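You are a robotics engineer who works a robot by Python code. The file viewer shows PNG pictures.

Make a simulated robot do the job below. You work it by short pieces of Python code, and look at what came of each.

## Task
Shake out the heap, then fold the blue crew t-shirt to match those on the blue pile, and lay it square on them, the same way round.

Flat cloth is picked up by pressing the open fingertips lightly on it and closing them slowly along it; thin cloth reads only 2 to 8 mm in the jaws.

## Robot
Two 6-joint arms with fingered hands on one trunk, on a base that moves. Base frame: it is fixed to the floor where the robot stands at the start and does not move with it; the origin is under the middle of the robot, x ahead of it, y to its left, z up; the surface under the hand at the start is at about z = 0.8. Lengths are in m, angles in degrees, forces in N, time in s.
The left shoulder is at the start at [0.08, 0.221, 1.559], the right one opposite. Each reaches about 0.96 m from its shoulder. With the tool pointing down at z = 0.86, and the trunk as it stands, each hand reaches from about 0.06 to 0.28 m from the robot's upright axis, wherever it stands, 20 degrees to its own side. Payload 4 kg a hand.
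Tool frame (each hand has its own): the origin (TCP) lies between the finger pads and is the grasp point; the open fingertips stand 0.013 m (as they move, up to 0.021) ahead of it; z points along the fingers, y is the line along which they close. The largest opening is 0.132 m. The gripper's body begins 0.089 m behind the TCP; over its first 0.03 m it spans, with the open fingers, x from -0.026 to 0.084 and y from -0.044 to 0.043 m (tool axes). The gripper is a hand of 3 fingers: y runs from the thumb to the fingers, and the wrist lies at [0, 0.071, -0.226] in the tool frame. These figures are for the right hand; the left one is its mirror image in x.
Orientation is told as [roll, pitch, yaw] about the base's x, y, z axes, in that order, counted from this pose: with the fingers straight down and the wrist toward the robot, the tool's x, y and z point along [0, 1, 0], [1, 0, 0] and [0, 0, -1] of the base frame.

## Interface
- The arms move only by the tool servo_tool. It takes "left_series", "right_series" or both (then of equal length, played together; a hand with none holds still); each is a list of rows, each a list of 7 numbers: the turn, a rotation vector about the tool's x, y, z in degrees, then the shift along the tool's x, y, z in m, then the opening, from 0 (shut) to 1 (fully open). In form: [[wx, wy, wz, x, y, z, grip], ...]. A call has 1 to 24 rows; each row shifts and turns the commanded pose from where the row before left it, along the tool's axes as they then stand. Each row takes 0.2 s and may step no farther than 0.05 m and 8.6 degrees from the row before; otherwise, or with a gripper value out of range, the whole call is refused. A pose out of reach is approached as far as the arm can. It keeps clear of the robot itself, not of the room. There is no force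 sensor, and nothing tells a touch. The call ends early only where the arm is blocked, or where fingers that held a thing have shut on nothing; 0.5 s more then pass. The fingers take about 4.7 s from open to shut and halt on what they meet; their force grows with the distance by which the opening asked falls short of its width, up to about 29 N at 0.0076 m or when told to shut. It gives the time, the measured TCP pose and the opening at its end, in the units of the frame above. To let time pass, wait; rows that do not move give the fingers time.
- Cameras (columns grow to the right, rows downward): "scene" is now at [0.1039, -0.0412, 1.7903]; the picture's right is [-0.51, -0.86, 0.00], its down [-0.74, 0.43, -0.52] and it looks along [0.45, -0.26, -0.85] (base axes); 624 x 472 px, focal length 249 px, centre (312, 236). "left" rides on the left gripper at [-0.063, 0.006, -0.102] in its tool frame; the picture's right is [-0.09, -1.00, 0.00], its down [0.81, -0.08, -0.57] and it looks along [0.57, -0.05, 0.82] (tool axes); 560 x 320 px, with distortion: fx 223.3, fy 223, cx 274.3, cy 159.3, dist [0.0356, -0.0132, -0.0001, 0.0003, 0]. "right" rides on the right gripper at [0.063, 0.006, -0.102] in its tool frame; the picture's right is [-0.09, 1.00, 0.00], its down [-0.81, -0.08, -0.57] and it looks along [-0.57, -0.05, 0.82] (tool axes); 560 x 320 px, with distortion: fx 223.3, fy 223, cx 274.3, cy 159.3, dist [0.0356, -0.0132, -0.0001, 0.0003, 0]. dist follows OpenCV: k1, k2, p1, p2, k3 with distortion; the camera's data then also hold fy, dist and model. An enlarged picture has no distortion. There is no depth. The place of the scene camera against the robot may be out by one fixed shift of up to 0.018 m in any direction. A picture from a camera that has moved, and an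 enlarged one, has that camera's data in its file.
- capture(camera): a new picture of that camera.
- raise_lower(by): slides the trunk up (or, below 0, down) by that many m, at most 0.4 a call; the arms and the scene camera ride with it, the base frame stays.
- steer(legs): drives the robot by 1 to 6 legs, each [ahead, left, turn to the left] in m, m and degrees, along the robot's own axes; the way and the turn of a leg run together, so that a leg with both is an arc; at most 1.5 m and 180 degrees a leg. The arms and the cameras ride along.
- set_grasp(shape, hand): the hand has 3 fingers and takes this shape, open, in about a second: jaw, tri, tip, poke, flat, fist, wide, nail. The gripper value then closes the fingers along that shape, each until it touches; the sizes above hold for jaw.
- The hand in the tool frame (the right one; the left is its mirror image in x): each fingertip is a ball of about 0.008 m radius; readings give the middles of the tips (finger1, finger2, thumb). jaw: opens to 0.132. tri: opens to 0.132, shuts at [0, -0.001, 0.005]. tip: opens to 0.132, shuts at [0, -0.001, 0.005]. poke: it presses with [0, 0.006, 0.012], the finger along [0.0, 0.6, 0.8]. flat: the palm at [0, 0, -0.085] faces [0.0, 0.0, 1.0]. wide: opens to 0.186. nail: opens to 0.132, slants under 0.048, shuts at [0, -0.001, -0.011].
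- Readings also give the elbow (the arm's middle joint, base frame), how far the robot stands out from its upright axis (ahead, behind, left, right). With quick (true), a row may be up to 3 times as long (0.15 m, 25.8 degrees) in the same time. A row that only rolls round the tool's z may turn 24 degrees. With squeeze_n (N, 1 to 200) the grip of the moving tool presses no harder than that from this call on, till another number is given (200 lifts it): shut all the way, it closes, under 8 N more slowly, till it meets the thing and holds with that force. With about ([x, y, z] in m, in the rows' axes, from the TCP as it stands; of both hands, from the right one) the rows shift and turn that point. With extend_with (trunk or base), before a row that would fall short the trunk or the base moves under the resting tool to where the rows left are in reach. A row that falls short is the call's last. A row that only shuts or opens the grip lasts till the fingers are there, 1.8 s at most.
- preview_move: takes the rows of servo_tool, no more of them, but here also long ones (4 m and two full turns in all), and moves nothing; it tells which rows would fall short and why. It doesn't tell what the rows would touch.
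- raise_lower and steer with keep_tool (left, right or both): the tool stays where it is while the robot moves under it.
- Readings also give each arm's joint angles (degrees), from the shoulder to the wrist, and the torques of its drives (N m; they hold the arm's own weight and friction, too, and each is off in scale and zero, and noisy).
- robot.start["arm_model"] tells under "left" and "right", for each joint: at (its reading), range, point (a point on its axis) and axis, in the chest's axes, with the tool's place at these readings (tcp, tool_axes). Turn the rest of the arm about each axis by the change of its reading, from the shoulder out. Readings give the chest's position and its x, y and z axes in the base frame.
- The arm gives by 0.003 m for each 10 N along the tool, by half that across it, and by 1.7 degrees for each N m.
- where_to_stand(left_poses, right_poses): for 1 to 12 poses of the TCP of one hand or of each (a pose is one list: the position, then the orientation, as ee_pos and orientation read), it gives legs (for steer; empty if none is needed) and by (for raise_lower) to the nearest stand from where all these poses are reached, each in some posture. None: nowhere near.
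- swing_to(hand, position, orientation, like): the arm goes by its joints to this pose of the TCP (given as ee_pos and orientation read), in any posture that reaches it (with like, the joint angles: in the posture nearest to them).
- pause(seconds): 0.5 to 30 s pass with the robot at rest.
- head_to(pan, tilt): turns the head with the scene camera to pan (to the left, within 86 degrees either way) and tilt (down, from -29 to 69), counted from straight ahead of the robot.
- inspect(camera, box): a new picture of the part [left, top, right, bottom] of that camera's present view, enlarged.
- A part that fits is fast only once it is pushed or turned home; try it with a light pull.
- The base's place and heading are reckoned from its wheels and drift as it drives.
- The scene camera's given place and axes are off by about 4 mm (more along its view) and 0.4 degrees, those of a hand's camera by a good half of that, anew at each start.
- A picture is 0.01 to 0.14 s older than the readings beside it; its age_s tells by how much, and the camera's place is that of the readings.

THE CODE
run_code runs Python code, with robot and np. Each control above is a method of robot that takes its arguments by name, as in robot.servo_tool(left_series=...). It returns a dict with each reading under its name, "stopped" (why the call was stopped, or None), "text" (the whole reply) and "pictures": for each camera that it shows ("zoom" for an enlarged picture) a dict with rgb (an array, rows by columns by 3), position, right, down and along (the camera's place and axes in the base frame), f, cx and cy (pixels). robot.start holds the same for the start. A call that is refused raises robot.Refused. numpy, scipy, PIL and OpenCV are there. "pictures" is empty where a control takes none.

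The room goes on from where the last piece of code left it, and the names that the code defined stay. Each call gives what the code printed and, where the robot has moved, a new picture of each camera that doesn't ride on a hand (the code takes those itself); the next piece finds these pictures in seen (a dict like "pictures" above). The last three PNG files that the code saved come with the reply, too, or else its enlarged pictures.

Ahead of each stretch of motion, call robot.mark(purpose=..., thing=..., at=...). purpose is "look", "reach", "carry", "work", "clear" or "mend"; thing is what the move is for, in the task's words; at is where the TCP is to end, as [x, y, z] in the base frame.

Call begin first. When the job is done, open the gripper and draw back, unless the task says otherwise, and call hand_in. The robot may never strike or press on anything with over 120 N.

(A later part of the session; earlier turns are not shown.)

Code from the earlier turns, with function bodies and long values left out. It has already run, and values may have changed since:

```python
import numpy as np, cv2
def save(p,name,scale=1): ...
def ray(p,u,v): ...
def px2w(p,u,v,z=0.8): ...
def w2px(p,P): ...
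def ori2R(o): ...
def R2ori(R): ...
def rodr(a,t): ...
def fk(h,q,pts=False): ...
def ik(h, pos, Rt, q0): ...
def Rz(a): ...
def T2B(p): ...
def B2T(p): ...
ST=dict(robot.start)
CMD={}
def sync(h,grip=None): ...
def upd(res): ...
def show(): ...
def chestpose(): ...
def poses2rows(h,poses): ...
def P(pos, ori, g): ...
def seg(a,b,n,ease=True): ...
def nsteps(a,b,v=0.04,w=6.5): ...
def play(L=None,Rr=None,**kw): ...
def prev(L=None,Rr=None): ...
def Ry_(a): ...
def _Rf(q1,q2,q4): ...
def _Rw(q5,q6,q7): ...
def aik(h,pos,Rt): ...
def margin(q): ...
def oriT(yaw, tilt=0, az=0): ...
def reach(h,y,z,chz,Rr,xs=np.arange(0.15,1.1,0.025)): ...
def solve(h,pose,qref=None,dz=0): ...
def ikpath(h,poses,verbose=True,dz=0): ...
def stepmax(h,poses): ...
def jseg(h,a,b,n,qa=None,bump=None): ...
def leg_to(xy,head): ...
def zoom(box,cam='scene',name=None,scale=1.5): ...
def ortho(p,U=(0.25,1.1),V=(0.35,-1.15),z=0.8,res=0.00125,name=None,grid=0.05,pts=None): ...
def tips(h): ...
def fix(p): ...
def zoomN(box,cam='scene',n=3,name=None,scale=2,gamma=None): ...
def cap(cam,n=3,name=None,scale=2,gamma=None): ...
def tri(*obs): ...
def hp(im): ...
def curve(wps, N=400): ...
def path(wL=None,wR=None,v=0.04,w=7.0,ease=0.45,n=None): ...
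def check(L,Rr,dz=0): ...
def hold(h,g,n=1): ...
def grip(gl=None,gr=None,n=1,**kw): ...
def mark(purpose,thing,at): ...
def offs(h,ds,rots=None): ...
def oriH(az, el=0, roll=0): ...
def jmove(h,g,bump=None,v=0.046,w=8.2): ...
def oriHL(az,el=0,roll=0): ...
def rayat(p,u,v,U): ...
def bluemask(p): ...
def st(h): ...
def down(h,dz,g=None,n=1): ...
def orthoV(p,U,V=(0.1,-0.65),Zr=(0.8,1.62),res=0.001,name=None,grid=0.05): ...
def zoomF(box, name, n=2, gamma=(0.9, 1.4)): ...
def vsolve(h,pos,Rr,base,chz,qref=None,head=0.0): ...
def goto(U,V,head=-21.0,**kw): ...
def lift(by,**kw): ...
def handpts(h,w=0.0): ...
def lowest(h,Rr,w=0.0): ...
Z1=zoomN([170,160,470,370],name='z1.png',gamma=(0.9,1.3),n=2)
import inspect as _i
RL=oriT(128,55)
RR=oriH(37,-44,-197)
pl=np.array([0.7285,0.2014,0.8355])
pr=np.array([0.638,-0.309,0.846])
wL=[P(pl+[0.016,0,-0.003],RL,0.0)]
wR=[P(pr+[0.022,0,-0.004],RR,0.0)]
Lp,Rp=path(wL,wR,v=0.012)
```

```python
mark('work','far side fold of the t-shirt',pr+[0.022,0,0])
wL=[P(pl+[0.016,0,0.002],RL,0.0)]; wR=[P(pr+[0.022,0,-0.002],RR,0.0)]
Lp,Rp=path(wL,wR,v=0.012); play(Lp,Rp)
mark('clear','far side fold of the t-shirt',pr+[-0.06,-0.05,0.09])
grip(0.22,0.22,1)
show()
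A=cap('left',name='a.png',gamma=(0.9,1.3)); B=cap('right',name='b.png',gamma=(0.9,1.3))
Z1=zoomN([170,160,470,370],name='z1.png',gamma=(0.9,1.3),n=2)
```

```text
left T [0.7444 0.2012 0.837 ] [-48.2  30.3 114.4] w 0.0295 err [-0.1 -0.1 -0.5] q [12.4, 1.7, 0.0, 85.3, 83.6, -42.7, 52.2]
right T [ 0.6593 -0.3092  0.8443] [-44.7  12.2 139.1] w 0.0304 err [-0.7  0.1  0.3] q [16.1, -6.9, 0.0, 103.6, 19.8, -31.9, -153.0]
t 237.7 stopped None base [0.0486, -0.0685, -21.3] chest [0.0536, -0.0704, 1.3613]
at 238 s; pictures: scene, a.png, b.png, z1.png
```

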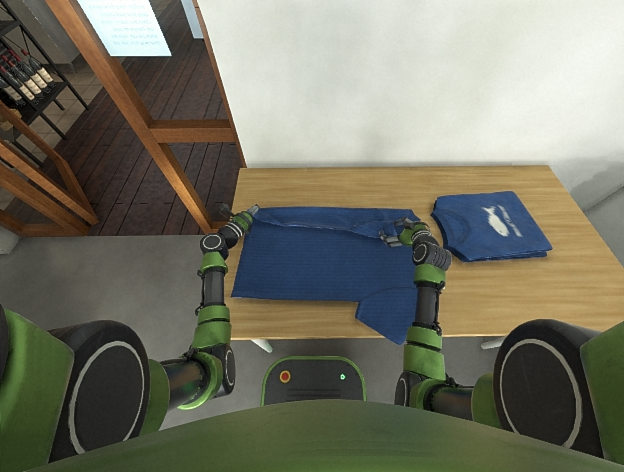

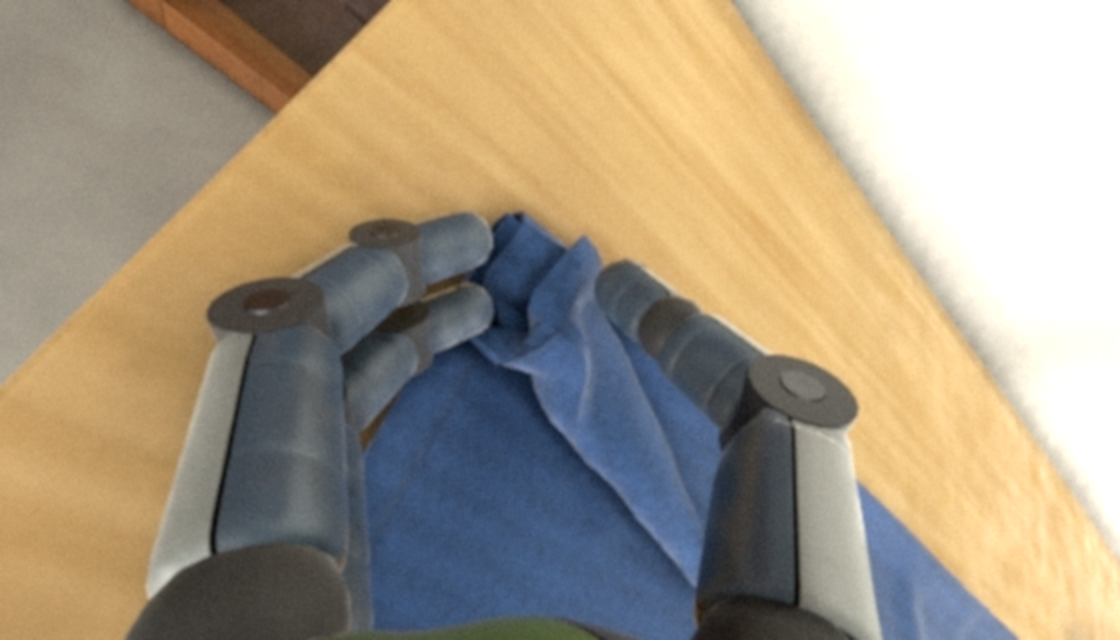

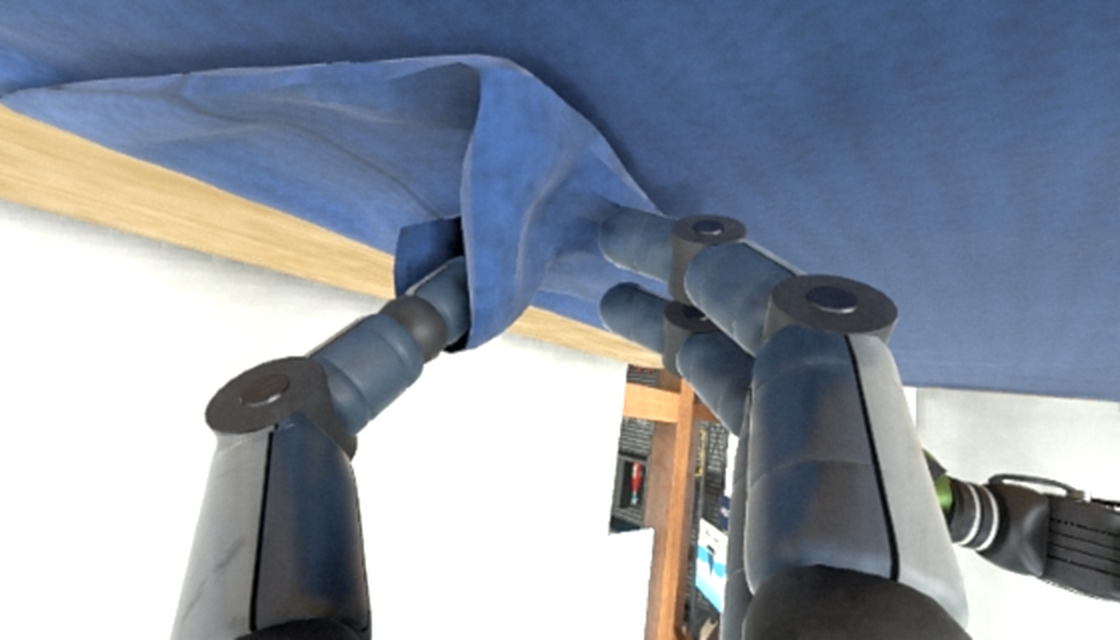

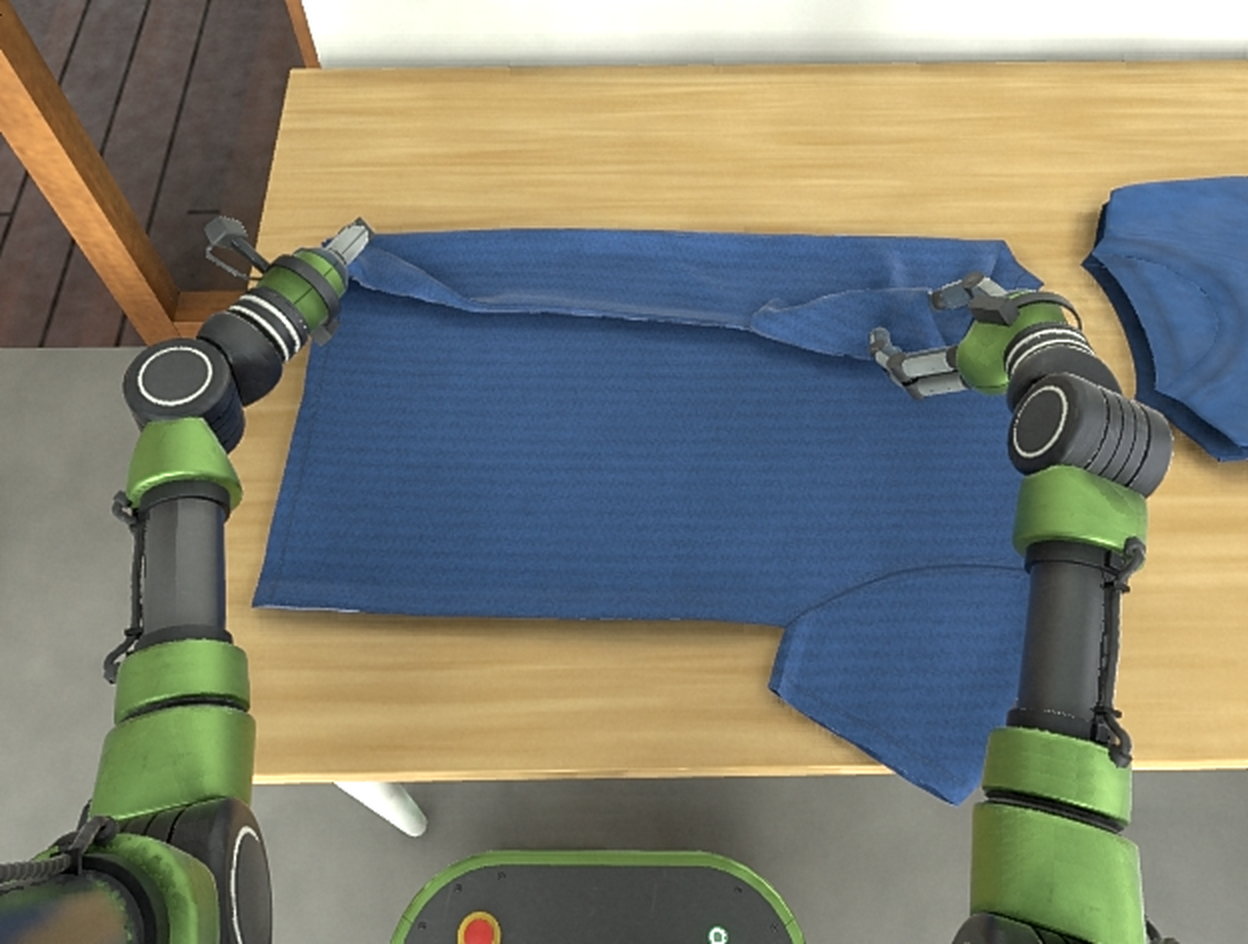

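```python
print(tips('left')); print(tips('right'))
Z2=zoomN([215,195,300,260],name='z2.png',gamma=(0.9,1.3),n=2)
Z3=zoomN([345,195,430,260],name='z3.png',gamma=(0.9,1.3),n=2)
Z4=zoomN([190,70,370,230],cam='left',name='z4.png',gamma=(0.9,1.3),n=2)
```

```text
[[ 0.77778286 -0.05524527  0.83034115]
 [ 0.76228806 -0.0658256   0.81582159]
 [ 0.77134955 -0.09995636  0.84757313]]
[[ 0.49042302 -0.50910251  0.82770671]
 [ 0.50420326 -0.49914831  0.84397781]
 [ 0.51875404 -0.54449915  0.8463414 ]]
at 238 s; pictures: z2.png, z3.png, z4.png
```

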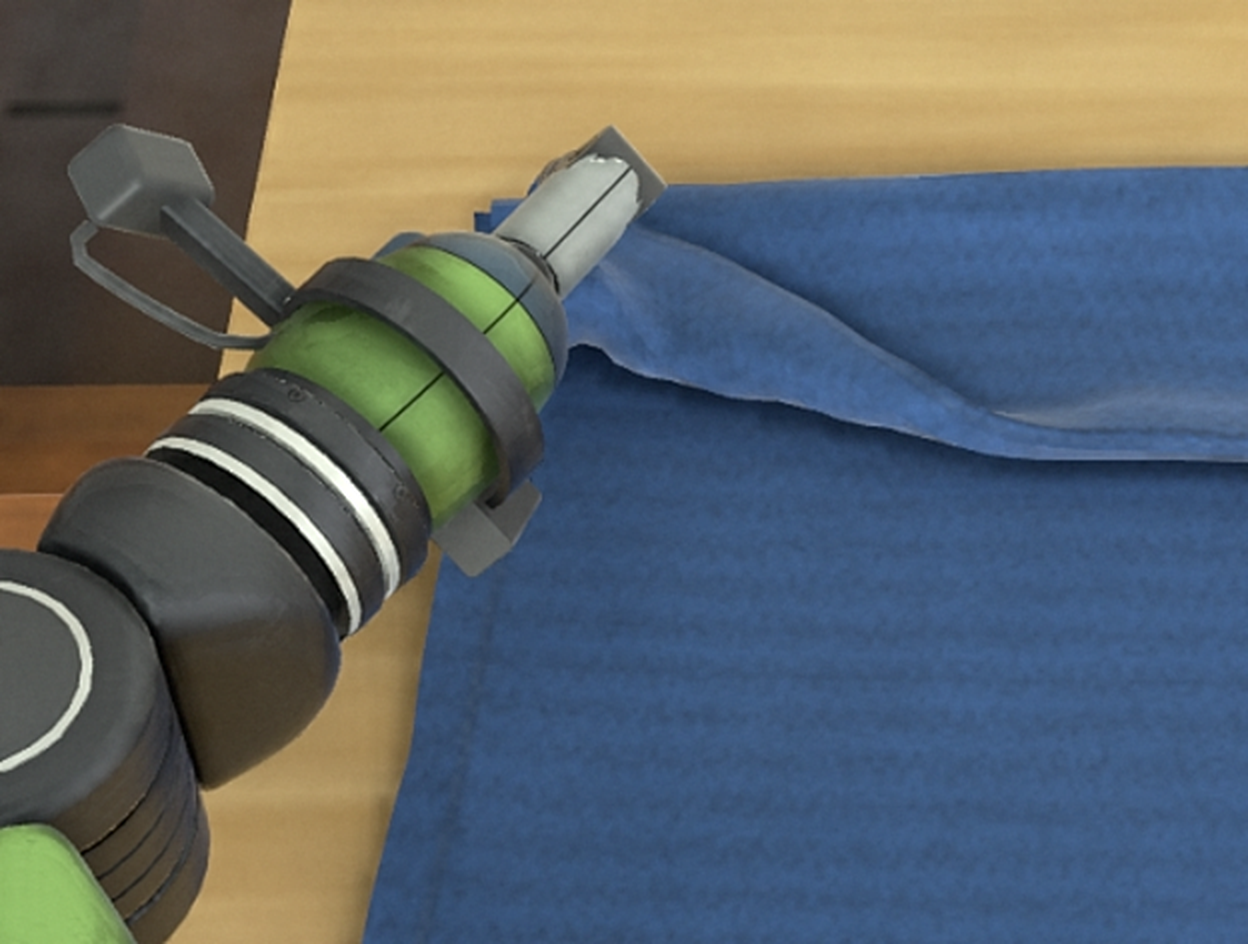

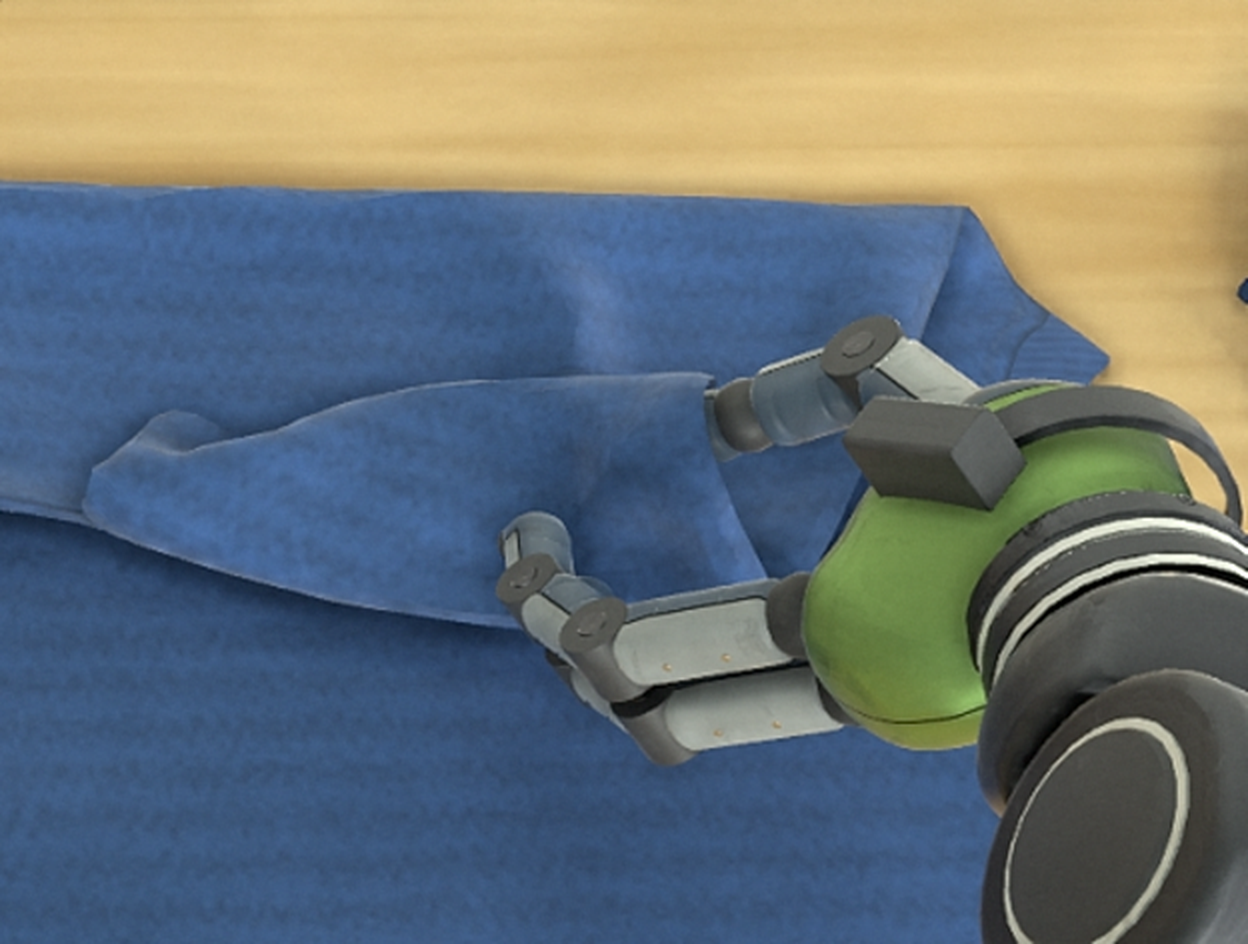

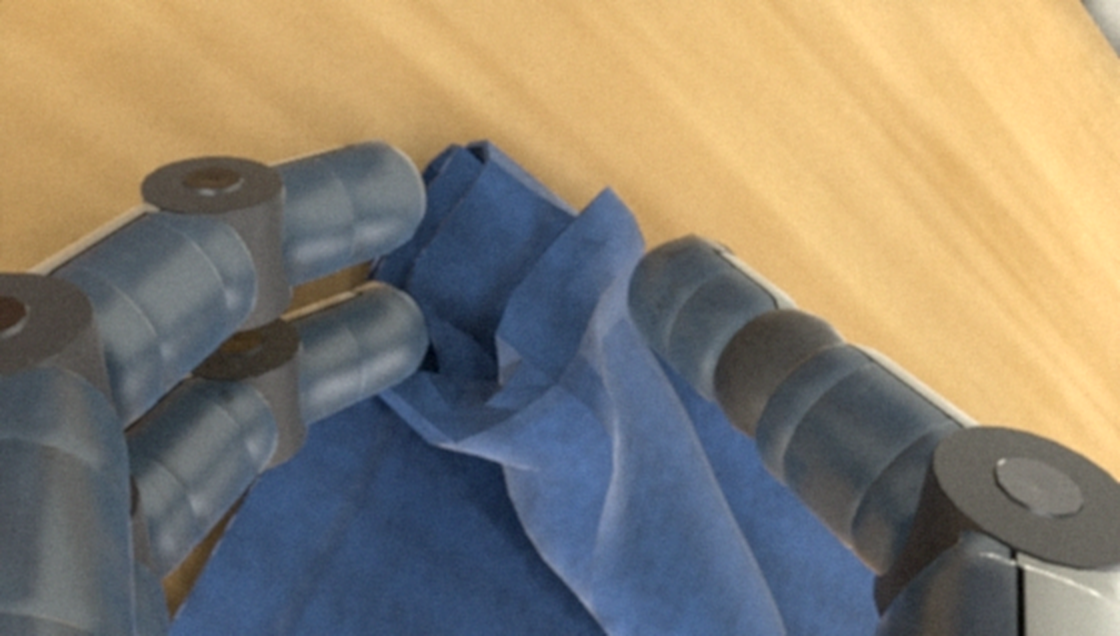

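```python
pl=np.array([0.7444,0.2012,0.837]); pr=np.array([0.6593,-0.3092,0.8443])
wL=[P(pl+[-0.03,0.002,0.003],RL,0.22),P(pl+[-0.075,0.008,0.012],RL,0.26),P(pl+[-0.13,0.015,0.06],oriT(128,45),0.3)]
wR=[P(pr+[-0.035,0.004,0.012],RR,0.22),P(pr+[-0.085,0.002,0.022],RR,0.26),P(pr+[-0.15,-0.02,0.07],RR,0.3)]
Lp,Rp=path(wL,wR,v=0.022); check(Lp,Rp)
```

```text
left margins [61, 59, 56, 53, 49, 45, 40, 36, 33, 31] maxjump 6.5 end q [ 20. -14.   0. 116.  63. -58.  80.]
  n 10 step (np.float64(2.5), np.float64(0.019))
right margins [19, 19, 18, 16, 13, 10, 7, 4, 3, 2] maxjump 3.5 end q [  33.  -26.    0.  130.   36.  -46. -170.]
  n 10 step (np.float64(0.0), np.float64(0.02))
at 238 s; pictures: none, as the robot has not moved
```

```python
wR=[P(pr+[-0.035,0.004,0.012],RR,0.22),P(pr+[-0.085,0.002,0.022],RR,0.26),P(pr+[-0.15,-0.025,0.07],oriH(40,-46,-180),0.3)]
Lp,Rp=path(wL,wR,v=0.022); check(Lp,Rp)
mark('clear','far side fold of the t-shirt',pr+[-0.15,-0.025,0.07])
play(Lp,Rp); show()
A=cap('left',name='a.png',gamma=(0.9,1.3)); 
Z1=zoomN([170,160,470,370],name='z1.png',gamma=(0.9,1.3),n=2); ortho(Z1,(0.25,1.0),(0.35,-0.6),0.808,0.0009,name='o.png')
```

```text
left margins [61, 59, 56, 53, 49, 45, 40, 36, 33, 31] maxjump 6.5 end q [ 20. -14.   0. 116.  63. -58.  80.]
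  n 10 step (np.float64(2.5), np.float64(0.019))
right margins [19, 19, 18, 16, 13, 16, 19, 20, 17, 15] maxjump 5.0 end q [  30.  -23.    0.  132.   20.  -55. -147.]
  n 10 step (np.float64(3.7), np.float64(0.021))
left T [0.6144 0.2167 0.8964] [-38.4  26.1 118.7] w 0.0382 err [ 0.1  0.4 -0.6] q [20.3, -14.2, 0.0, 116.6, 63.7, -58.2, 79.8]
right T [ 0.5088 -0.3336  0.9148] [-4.380e+01  1.000e-01  1.297e+02] w 0.0394 err [-0.2  0.7  0.5] q [30.2, -23.6, 0.0, 132.6, 19.8, -55.6, -146.5]
t 240.5 stopped None base [0.0486, -0.0685, -21.3] chest [0.0525, -0.0699, 1.3613]
at 241 s; pictures: scene, a.png, z1.png, o.png
```

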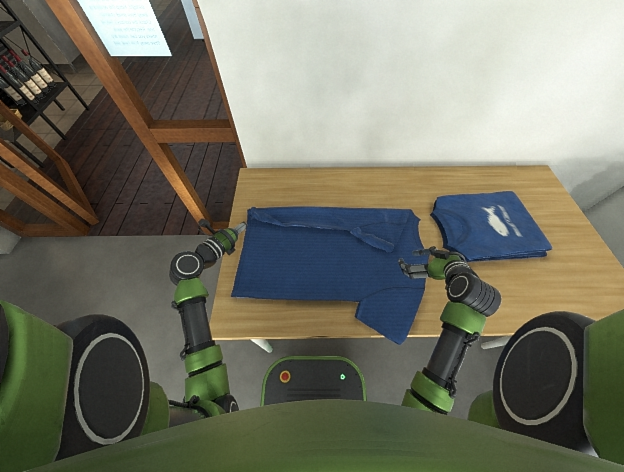

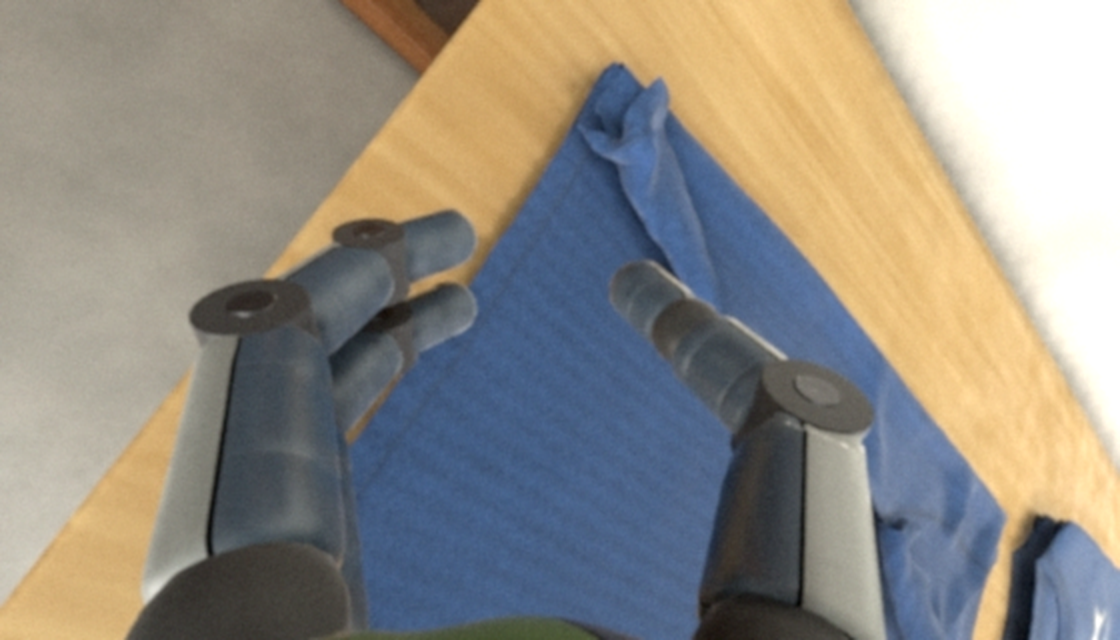

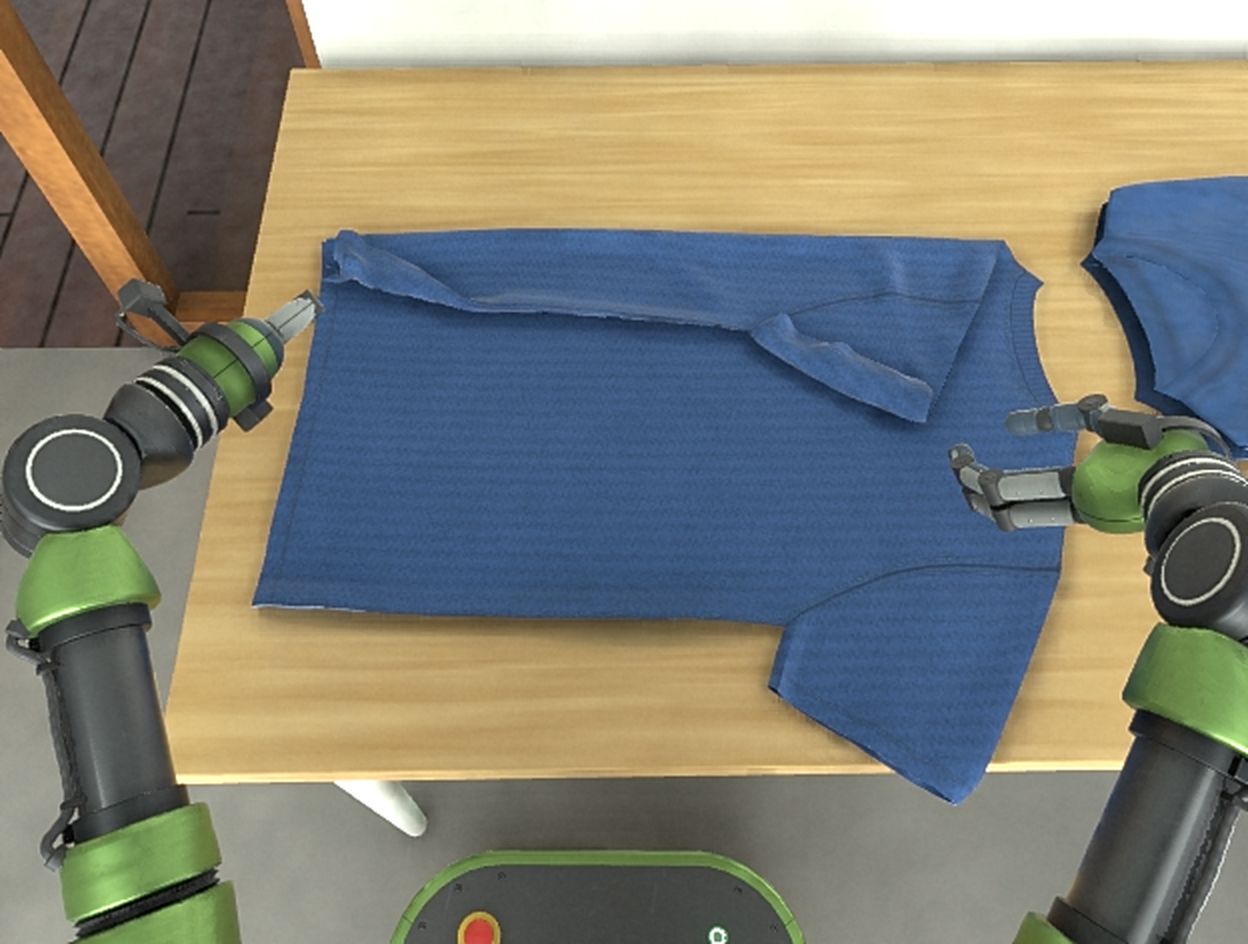

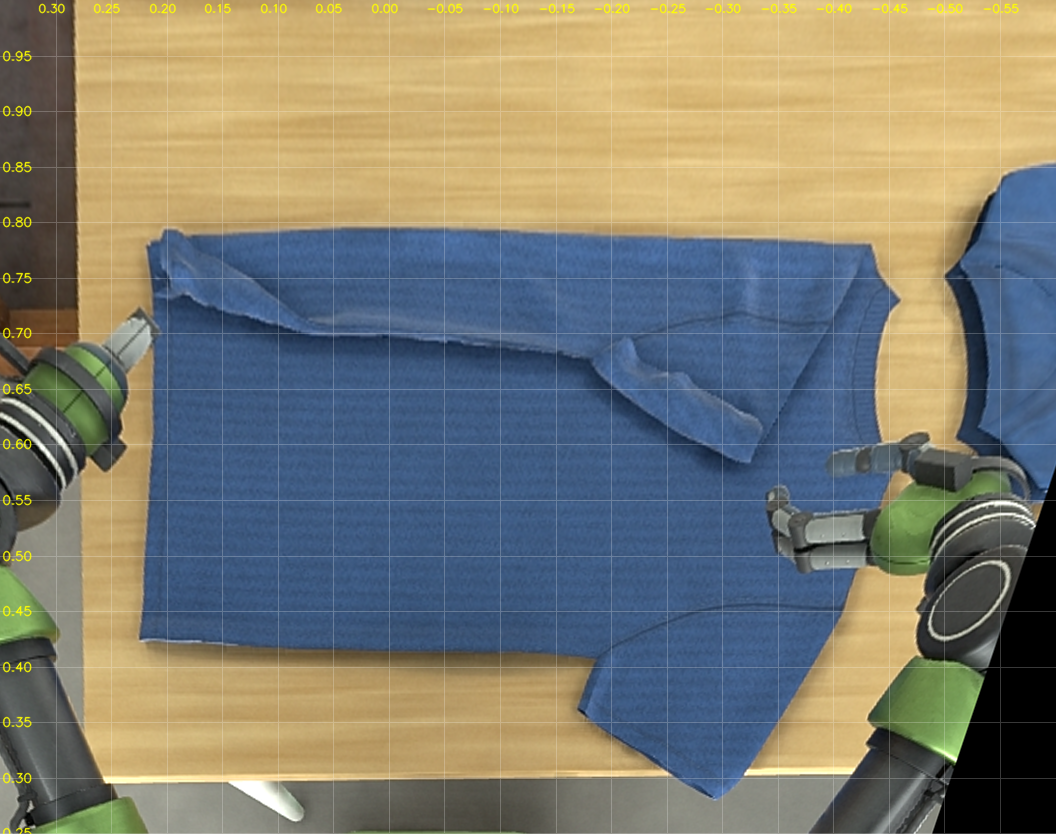

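```python
Z2=zoomN([235,195,305,245],name='z2.png',gamma=(0.9,1.3),n=2)
Z3=zoomN([340,210,410,265],name='z3.png',gamma=(0.9,1.3),n=2)
B=cap('right',name='b.png',gamma=(0.9,1.3))
```

```text
at 241 s; pictures: z2.png, z3.png, b.png
```

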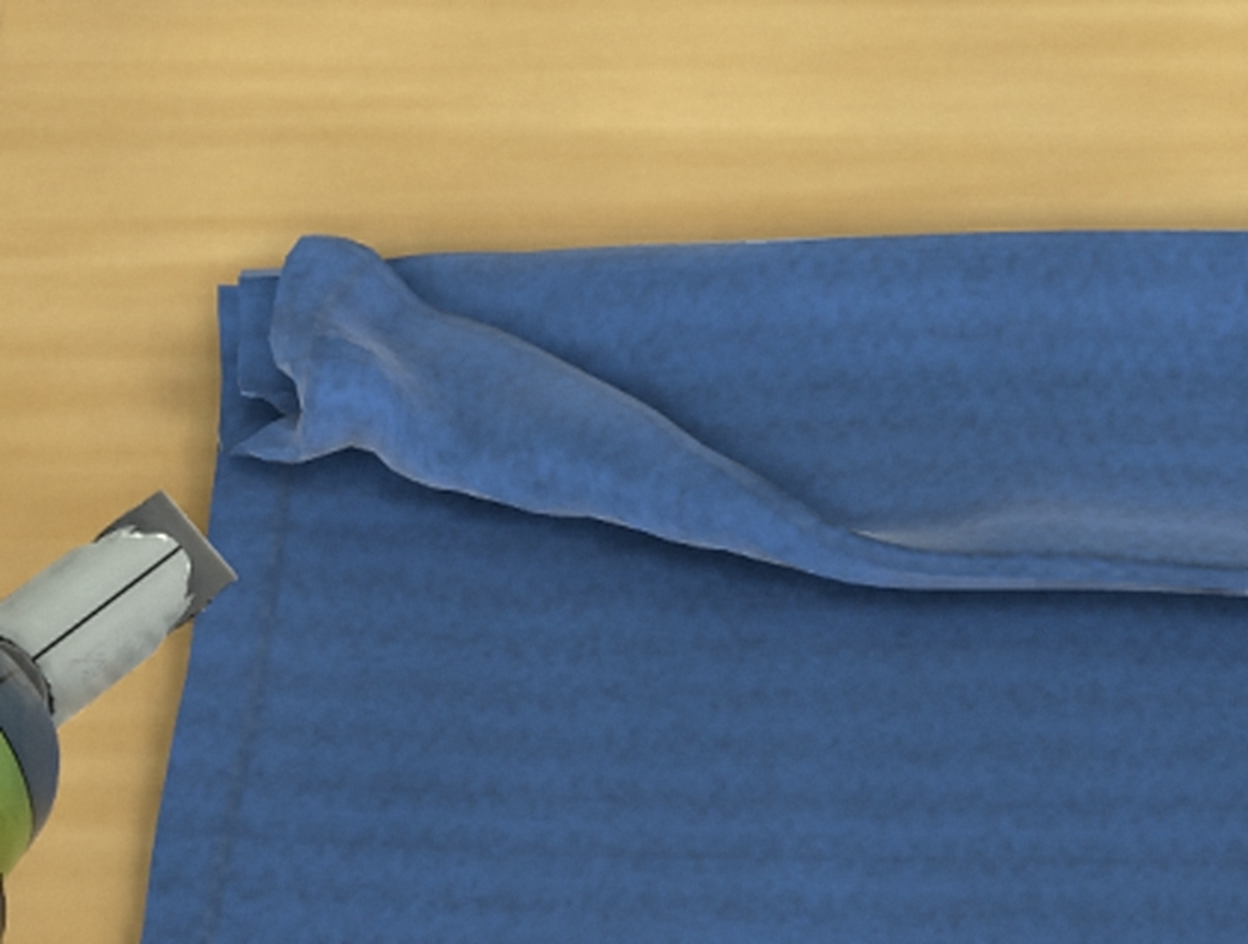

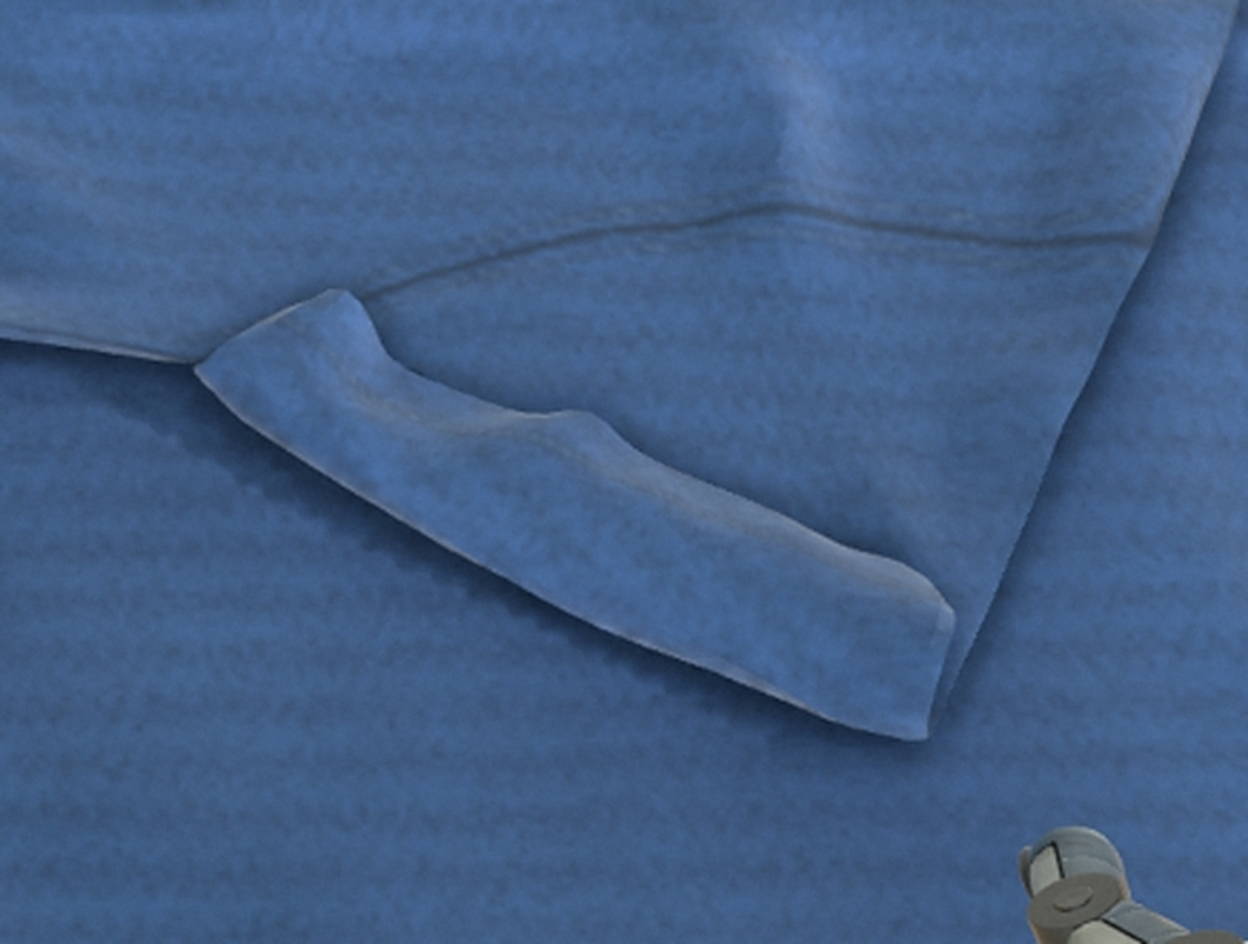

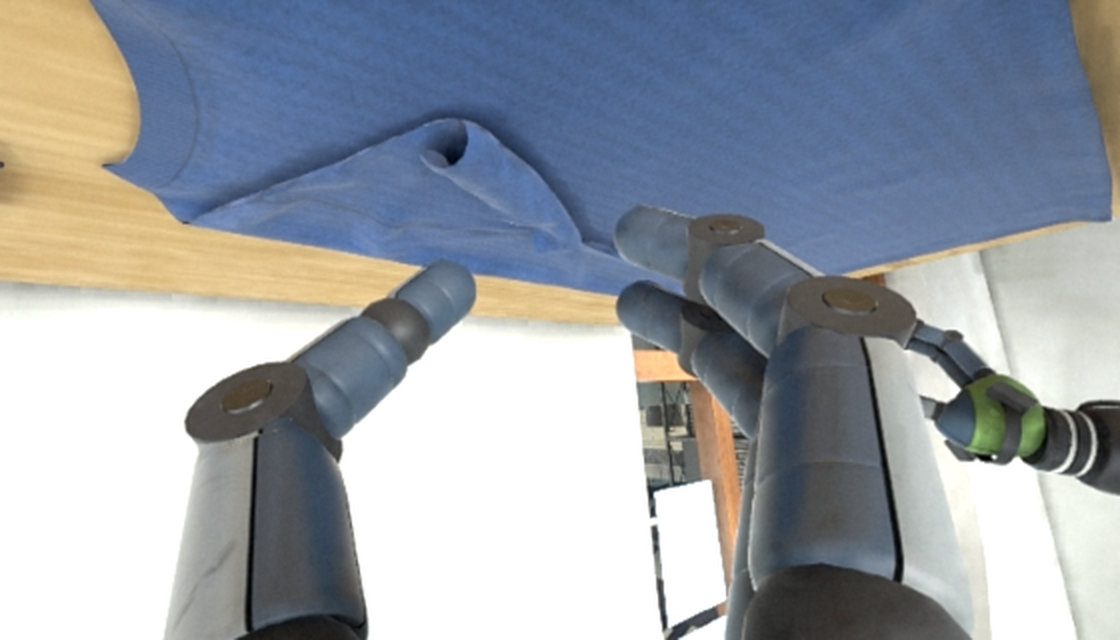

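```python
Z4=zoomN([260,15,390,160],cam='left',name='z4.png',gamma=(0.9,1.3),n=2)
Z5=zoomN([130,110,330,250],cam='right',name='z5.png',gamma=(0.9,1.3),n=2)
```

```text
at 241 s; pictures: z4.png, z5.png
```

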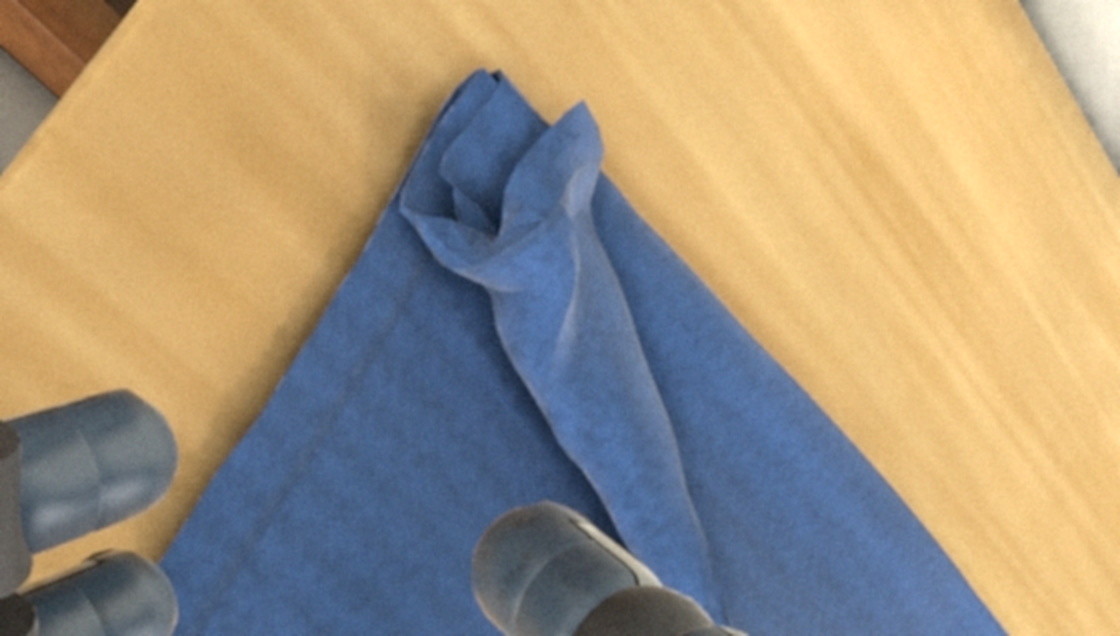

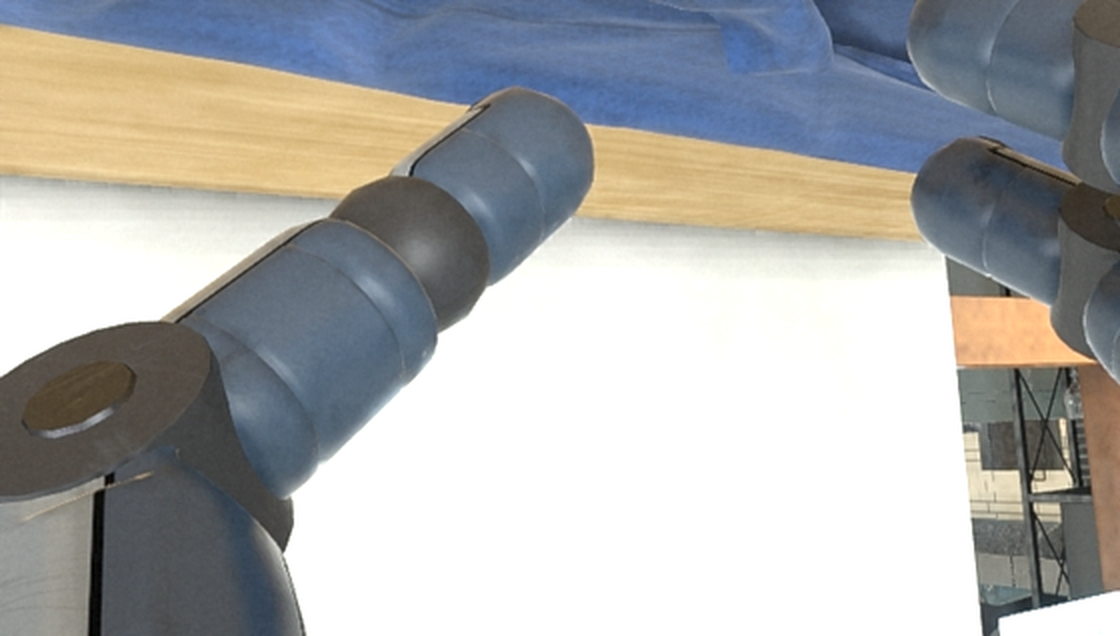

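```python
print('corner tip',tri((Z2,305/2,238/2),(Z4,583/2,101/2)))
print('hem crease',tri((Z2,232/2,456/2),(Z4,400/2,208/2)))
print('fold corner',tri((Z2,241/2,272/2),(Z4,497/2,72/2)))
print('notch',tri((Z2,352/2,447/2),(Z4,490/2,290/2)))
print('curl T',tri((Z3,950/2,612/2),(B,420/2,157/2)))
print('curl base',tri((Z3,927/2,738/2),(B,466/2,122/2)))
print('under corner',tri((Z3,337/2,290/2),(B,543/2,250/2)))
print('armpit',tri((Z3,197/2,367/2),(B,583/2,243/2)))
print(Z2['rgb'].shape,Z4['rgb'].shape)
for tilt in (0,10,20):
    for pos in ([0.815,0.16,0.835],):
        print(tilt,vsolve('left',pos,oriT(100,tilt),(0.07,-0.047),1.361))
print(vsolve('right',[0.67,-0.28,0.83],oriT(-123,0),(0.07,-0.047),1.361))
```

```text
corner tip (array([0.7774, 0.1953, 0.8254]), [0.0021, 0.0021])
hem crease (array([0.7367, 0.2118, 0.8009]), [0.0016, 0.0016])
fold corner (array([0.7795, 0.2128, 0.8101]), [0.0025, 0.0025])
notch (array([0.7334, 0.1836, 0.8083]), [0.0018, 0.0018])
curl T (array([ 0.6078, -0.3315,  0.8213]), [0.0013, 0.0013])
curl base (array([ 0.5793, -0.322 ,  0.8172]), [0.0, 0.0])
under corner (array([ 0.6831, -0.2091,  0.8255]), [0.0015, 0.0015])
armpit (array([ 0.6686, -0.1791,  0.819 ]), [0.0004, 0.0004])
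(472, 624, 3) (318, 560, 3)
0 far 0.721
10 ([5, 41, 0, 47, 42, -78, 86], 37)
20 ([5, 33, 0, 59, 44, -74, 81], 41)
([9, 17, 0, 86, 36, -85, 117], 30)
at 241 s; pictures: none, as the robot has not moved
```

```python
for h in ('left','right'):
    p,Rr,g=CMD[h]
    print(h,((tips(h)-p)@Rr).round(4))
for w in (0,0.02,0.044,0.06,0.07,0.09):
    print(w,lowest('right',oriT(-90),w))
print(ST.keys())
```

```text
left [[-0.0122  0.0278  0.0059]
 [ 0.0123  0.0277  0.0051]
 [ 0.0006 -0.028   0.0051]]
right [[ 0.0109  0.0276  0.0051]
 [-0.0122  0.0282  0.0048]
 [-0.0006 -0.0283  0.0035]]
0 -0.013
0.02 -0.013
0.044 -0.013
0.06 -0.013
0.07 -0.013
0.09 -0.013
dict_keys(['stopped', 'text', 't', 'left_ee_pos', 'left_orientation', 'left_gripper_width', 'left_shape', 'left_fingertips', 'left_joint angles', 'left_joint torques', 'left_elbow', 'right_ee_pos', 'right_orientation', 'right_gripper_width', 'right_shape', 'right_fingertips', 'right_joint angles', 'right_joint torques', 'right_elbow', 'trunk travel left (down, up)', 'robot x, y, heading', 'stands out', 'chest position', 'chest axes', 'head pan, tilt', 'pictures', 'arm_model', "left joints allow a turn about the tool's z of", "right joints allow a turn about the tool's z of"])
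at 241 s; pictures: none, as the robot has not moved
```

```python
b=(0.07,-0.047)
qr=ST['right_joint angles']; ql=ST['left_joint angles']
for tilt,az in ((0,0),(10,-33),(15,-33),(10,147)):
    print('R57',tilt,az,vsolve('right',[0.675,-0.288,0.825],oriT(57,tilt,az),b,1.361,qref=[10,20,0,80,30,-85,-60]),vsolve('right',[0.564,-0.22,0.825],oriT(57,tilt,az),b,1.361,qref=[10,20,0,80,30,-85,-60]))
for bU in (0.07,0.0,-0.07):
  for ch in (1.361,1.45):
    for az,el in ((45,-30),(60,-30),(45,-45),(70,-40)):
        print(bU,ch,az,el,vsolve('right',[0.285,-0.295,0.805],oriH(az,el,-90),(bU,-0.047),ch,qref=[30,-20,0,130,20,-50,-57]),
          vsolve('right',[0.52,-0.295,1.03],oriH(az,el,0),(bU,-0.047),ch,qref=[30,-20,0,130,20,-50,30]),
          vsolve('right',[0.73,-0.295,0.84],oriH(az,-42,60),(bU,-0.047),ch,qref=[16,-5,0,100,20,-30,100]))
```

```text
R57 0 0 ([-4, 30, 0, 65, -35, -117, -63], -2) ([-13, 13, 0, 90, -35, -129, -60], -14)
R57 10 -33 ([-6, 24, 0, 74, -40, -114, -58], 0) ([-17, 9, 0, 95, -40, -126, -54], -10)
R57 15 -33 ([-8, 22, 0, 77, -42, -112, -55], 2) ([-19, 7, 0, 97, -42, -124, -51], -8)
R57 10 147 ([-2, 37, 0, 53, -31, -118, -67], -3) ([-10, 18, 0, 84, -31, -132, -66], -17)
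0.07 1.361 45 -30 ([81, -37, 0, 123, 16, -98, -126], 17) ([37, 1, 0, 121, 88, -132, 45], -17) ([24, 20, 0, 63, 85, -87, 62], 28)
0.07 1.361 60 -30 ([72, -32, 0, 121, 15, -102, -130], 13) ([35, 9, 0, 113, 93, -143, 43], -27) ([24, 32, 0, 44, 81, -101, 52], 13)
0.07 1.361 45 -45 ([61, -42, 0, 131, 5, -91, -106], 15) ([32, 6, 0, 125, 84, -137, 60], -22) ([24, 20, 0, 63, 85, -87, 62], 28)
0.07 1.361 70 -40 ([58, -33, 0, 125, 8, -99, -127], 16) ([30, 15, 0, 110, 92, -152, 48], -36) far 0.723
0.07 1.45 45 -30 ([81, -33, 0, 106, 16, -85, -129], 25) ([37, -3, 0, 111, 75, -130, 25], -15) ([24, 29, 0, 31, 86, -85, 39], 29)
0.07 1.45 60 -30 ([72, -29, 0, 104, 15, -89, -134], 26) ([35, 5, 0, 102, 75, -141, 19], -26) far 0.751
0.07 1.45 45 -45 ([61, -38, 0, 115, 5, -77, -107], 27) ([32, 0, 0, 116, 68, -134, 38], -18) ([24, 29, 0, 31, 86, -85, 39], 29)
0.07 1.45 70 -40 ([58, -30, 0, 109, 8, -85, -129], 30) ([30, 10, 0, 101, 67, -149, 20], -34) far 0.778
0.0 1.361 45 -30 ([57, -33, 0, 121, 19, -92, -102], 22) ([32, 10, 0, 111, 84, -127, 43], -12) ([21, 35, 0, 39, 86, -83, 52], 31)
0.0 1.361 60 -30 ([53, -27, 0, 118, 18, -99, -112], 16) ([30, 17, 0, 101, 87, -138, 38], -23) far 0.746
0.0 1.361 45 -45 ([40, -34, 0, 128, 5, -93, -84], 19) ([27, 14, 0, 114, 78, -133, 56], -18) ([21, 35, 0, 39, 86, -83, 52], 31)
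0.0 1.361 70 -40 ([42, -25, 0, 121, 9, -100, -111], 15) ([26, 23, 0, 97, 83, -148, 40], -33) far 0.777
0.0 1.45 45 -30 ([57, -30, 0, 104, 20, -80, -106], 35) ([32, 5, 0, 101, 74, -124, 26], -9) far 0.758
0.0 1.45 60 -30 ([53, -24, 0, 101, 18, -85, -116], 29) ([30, 13, 0, 91, 72, -136, 18], -20) far 0.799
0.0 1.45 45 -45 ([40, -32, 0, 112, 5, -79, -86], 34) ([27, 9, 0, 105, 66, -129, 38], -13) far 0.758
0.0 1.45 70 -40 ([42, -23, 0, 105, 9, -85, -114], 29) ([26, 19, 0, 88, 63, -144, 17], -29) far 0.828
-0.07 1.361 45 -30 ([41, -26, 0, 117, 20, -90, -86], 24) ([27, 18, 0, 99, 80, -123, 40], -7) far 0.756
-0.07 1.361 60 -30 ([41, -19, 0, 113, 20, -97, -99], 18) ([26, 26, 0, 87, 81, -135, 32], -19) far 0.802
-0.07 1.361 45 -45 ([28, -24, 0, 122, 5, -96, -73], 18) ([23, 23, 0, 101, 73, -129, 52], -14) far 0.756
-0.07 1.361 70 -40 ([33, -16, 0, 115, 10, -100, -101], 14) ([23, 32, 0, 82, 73, -144, 30], -29) far 0.833
-0.07 1.45 45 -30 ([41, -23, 0, 100, 20, -77, -91], 38) ([27, 15, 0, 89, 72, -119, 24], -4) far 0.808
-0.07 1.45 60 -30 ([41, -17, 0, 96, 20, -83, -104], 31) ([26, 23, 0, 76, 69, -131, 14], -15) far 0.851
-0.07 1.45 45 -45 ([28, -23, 0, 107, 5, -82, -74], 32) ([23, 18, 0, 92, 64, -124, 36], -9) far 0.808
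-0.07 1.45 70 -40 ([33, -15, 0, 99, 10, -86, -103], 29) ([23, 29, 0, 72, 58, -139, 11], -24) far 0.881
at 241 s; pictures: none, as the robot has not moved
```

```python
for yaw in (140,120,100,80,57,30,10,-10,-33,-60):
    print('R',yaw,vsolve('right',[0.675,-0.288,0.825],oriT(yaw,0),b,1.361,qref=[10,20,0,80,30,-85,-6-yaw]),vsolve('right',[0.575,-0.227,0.825],oriT(yaw,0),b,1.361,qref=[10,20,0,80,30,-85,-6-yaw]))
print(oriH(40,-46,-180).round(2)); print(oriT(57).round(2)); print(oriT(140).round(2))
```

```text
R 140 ([-3, 14, 0, 89, -27, -73, -136], 35) ([-13, 1, 0, 106, -31, -81, -129], 33)
R 120 ([-5, 17, 0, 85, -36, -84, -117], 31) ([-14, 4, 0, 102, -39, -93, -112], 22)
R 100 ([-5, 21, 0, 79, -40, -95, -100], 20) ([-15, 8, 0, 98, -42, -105, -97], 10)
R 80 ([-5, 25, 0, 73, -40, -106, -84], 9) ([-14, 11, 0, 93, -41, -116, -81], -1)
R 57 ([-4, 30, 0, 65, -35, -117, -63], -2) ([-12, 15, 0, 88, -35, -128, -61], -13)
R 30 ([-1, 34, 0, 58, -23, -127, -37], -11) ([-9, 17, 0, 84, -21, -138, -32], -23)
R 10 ([1, 36, 0, 55, -9, -130, -14], -15) ([-6, 18, 0, 83, -4, -142, -6], -26)
R -10 ([3, 36, 0, 55, 6, -131, 9], -15) ([-3, 18, 0, 84, 13, -140, 20], -25)
R -33 ([6, 34, 0, 58, 22, -127, 35], -12) ([0, 16, 0, 86, 29, -134, 48], -18)
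R -60 ([8, 30, 0, 65, 35, -118, 62], -2) ([3, 13, 0, 91, 40, -121, 73], -6)
[[-0.55 -0.64  0.53]
 [-0.46  0.77  0.45]
 [-0.69  0.   -0.72]]
[[-0.84  0.54  0.  ]
 [ 0.54  0.84  0.  ]
 [ 0.    0.   -1.  ]]
[[-0.64 -0.77  0.  ]
 [-0.77  0.64  0.  ]
 [ 0.    0.   -1.  ]]
at 241 s; pictures: none, as the robot has not moved
```

```python
sync('left'); sync('right')
RLk=oriT(97,10); RRk=oriT(93,0)
wL=[P([0.73,0.185,0.895],oriT(112,28),0.28),P([0.812,0.166,0.868],RLk,0.27),P([0.818,0.164,0.8265],RLk,0.27)]
wR=[P([0.62,-0.30,0.905],oriT(112,18,60),0.4),P([0.70,-0.277,0.865],RRk,0.45),P([0.706,-0.275,0.8255],RRk,0.45)]
Lp,Rp=path(wL,wR,v=0.035); check(Lp,Rp)
```

```text
left margins [32, 34, 37, 41, 43, 40, 36, 33, 31, 31, 35, 38] maxjump 12.8 end q [  6.  44.   0.  41.  42. -77.  81.]
  n 12 step (np.float64(5.8), np.float64(0.026))
right margins [15, 16, 19, 24, 26, 21, 18, 16, 14, 13, 16, 18] maxjump 10.0 end q [ -6.  29.   0.  68. -40. -97. -91.]
  n 12 step (np.float64(6.5), np.float64(0.026))
at 241 s; pictures: none, as the robot has not moved
```

```python
mark('mend','turned-back ends of the far flap',[0.706,-0.275,0.8255])
play(Lp,Rp); show(); print([B2T(t).round(4) for t in tips('left')]); print([B2T(t).round(4) for t in tips('right')])
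A=cap('left',name='a.png',gamma=(0.9,1.3)); B=cap('right',name='b.png',gamma=(0.9,1.3))
Z1=zoomN([170,160,470,370],name='z1.png',gamma=(0.9,1.3),n=2)
```

```text
left T [0.8183 0.1645 0.826 ] [-9.9  1.  96.8] w 0.0353 err [ 0.5  0.3 -0.5] q [5.7, 41.6, 0.0, 45.2, 41.7, -79.1, 82.3]
right T [ 0.7062 -0.2739  0.8257] [ 0.1  0.  93.2] w 0.059 err [0.5 0.9 0.2] q [-6.8, 27.4, 0.0, 70.2, -40.3, -98.0, -92.2]
t 243.5 stopped None base [0.0486, -0.0685, -21.3] chest [0.056, -0.0709, 1.3613]
[array([0.8276, 0.1912, 0.8234]), array([0.8044, 0.1886, 0.8184]), array([0.823 , 0.1373, 0.8213])]
[array([ 0.6926, -0.2364,  0.8214]), array([ 0.7163, -0.2357,  0.8208]), array([ 0.7075, -0.3127,  0.8207])]
at 244 s; pictures: scene, a.png, b.png, z1.png
```

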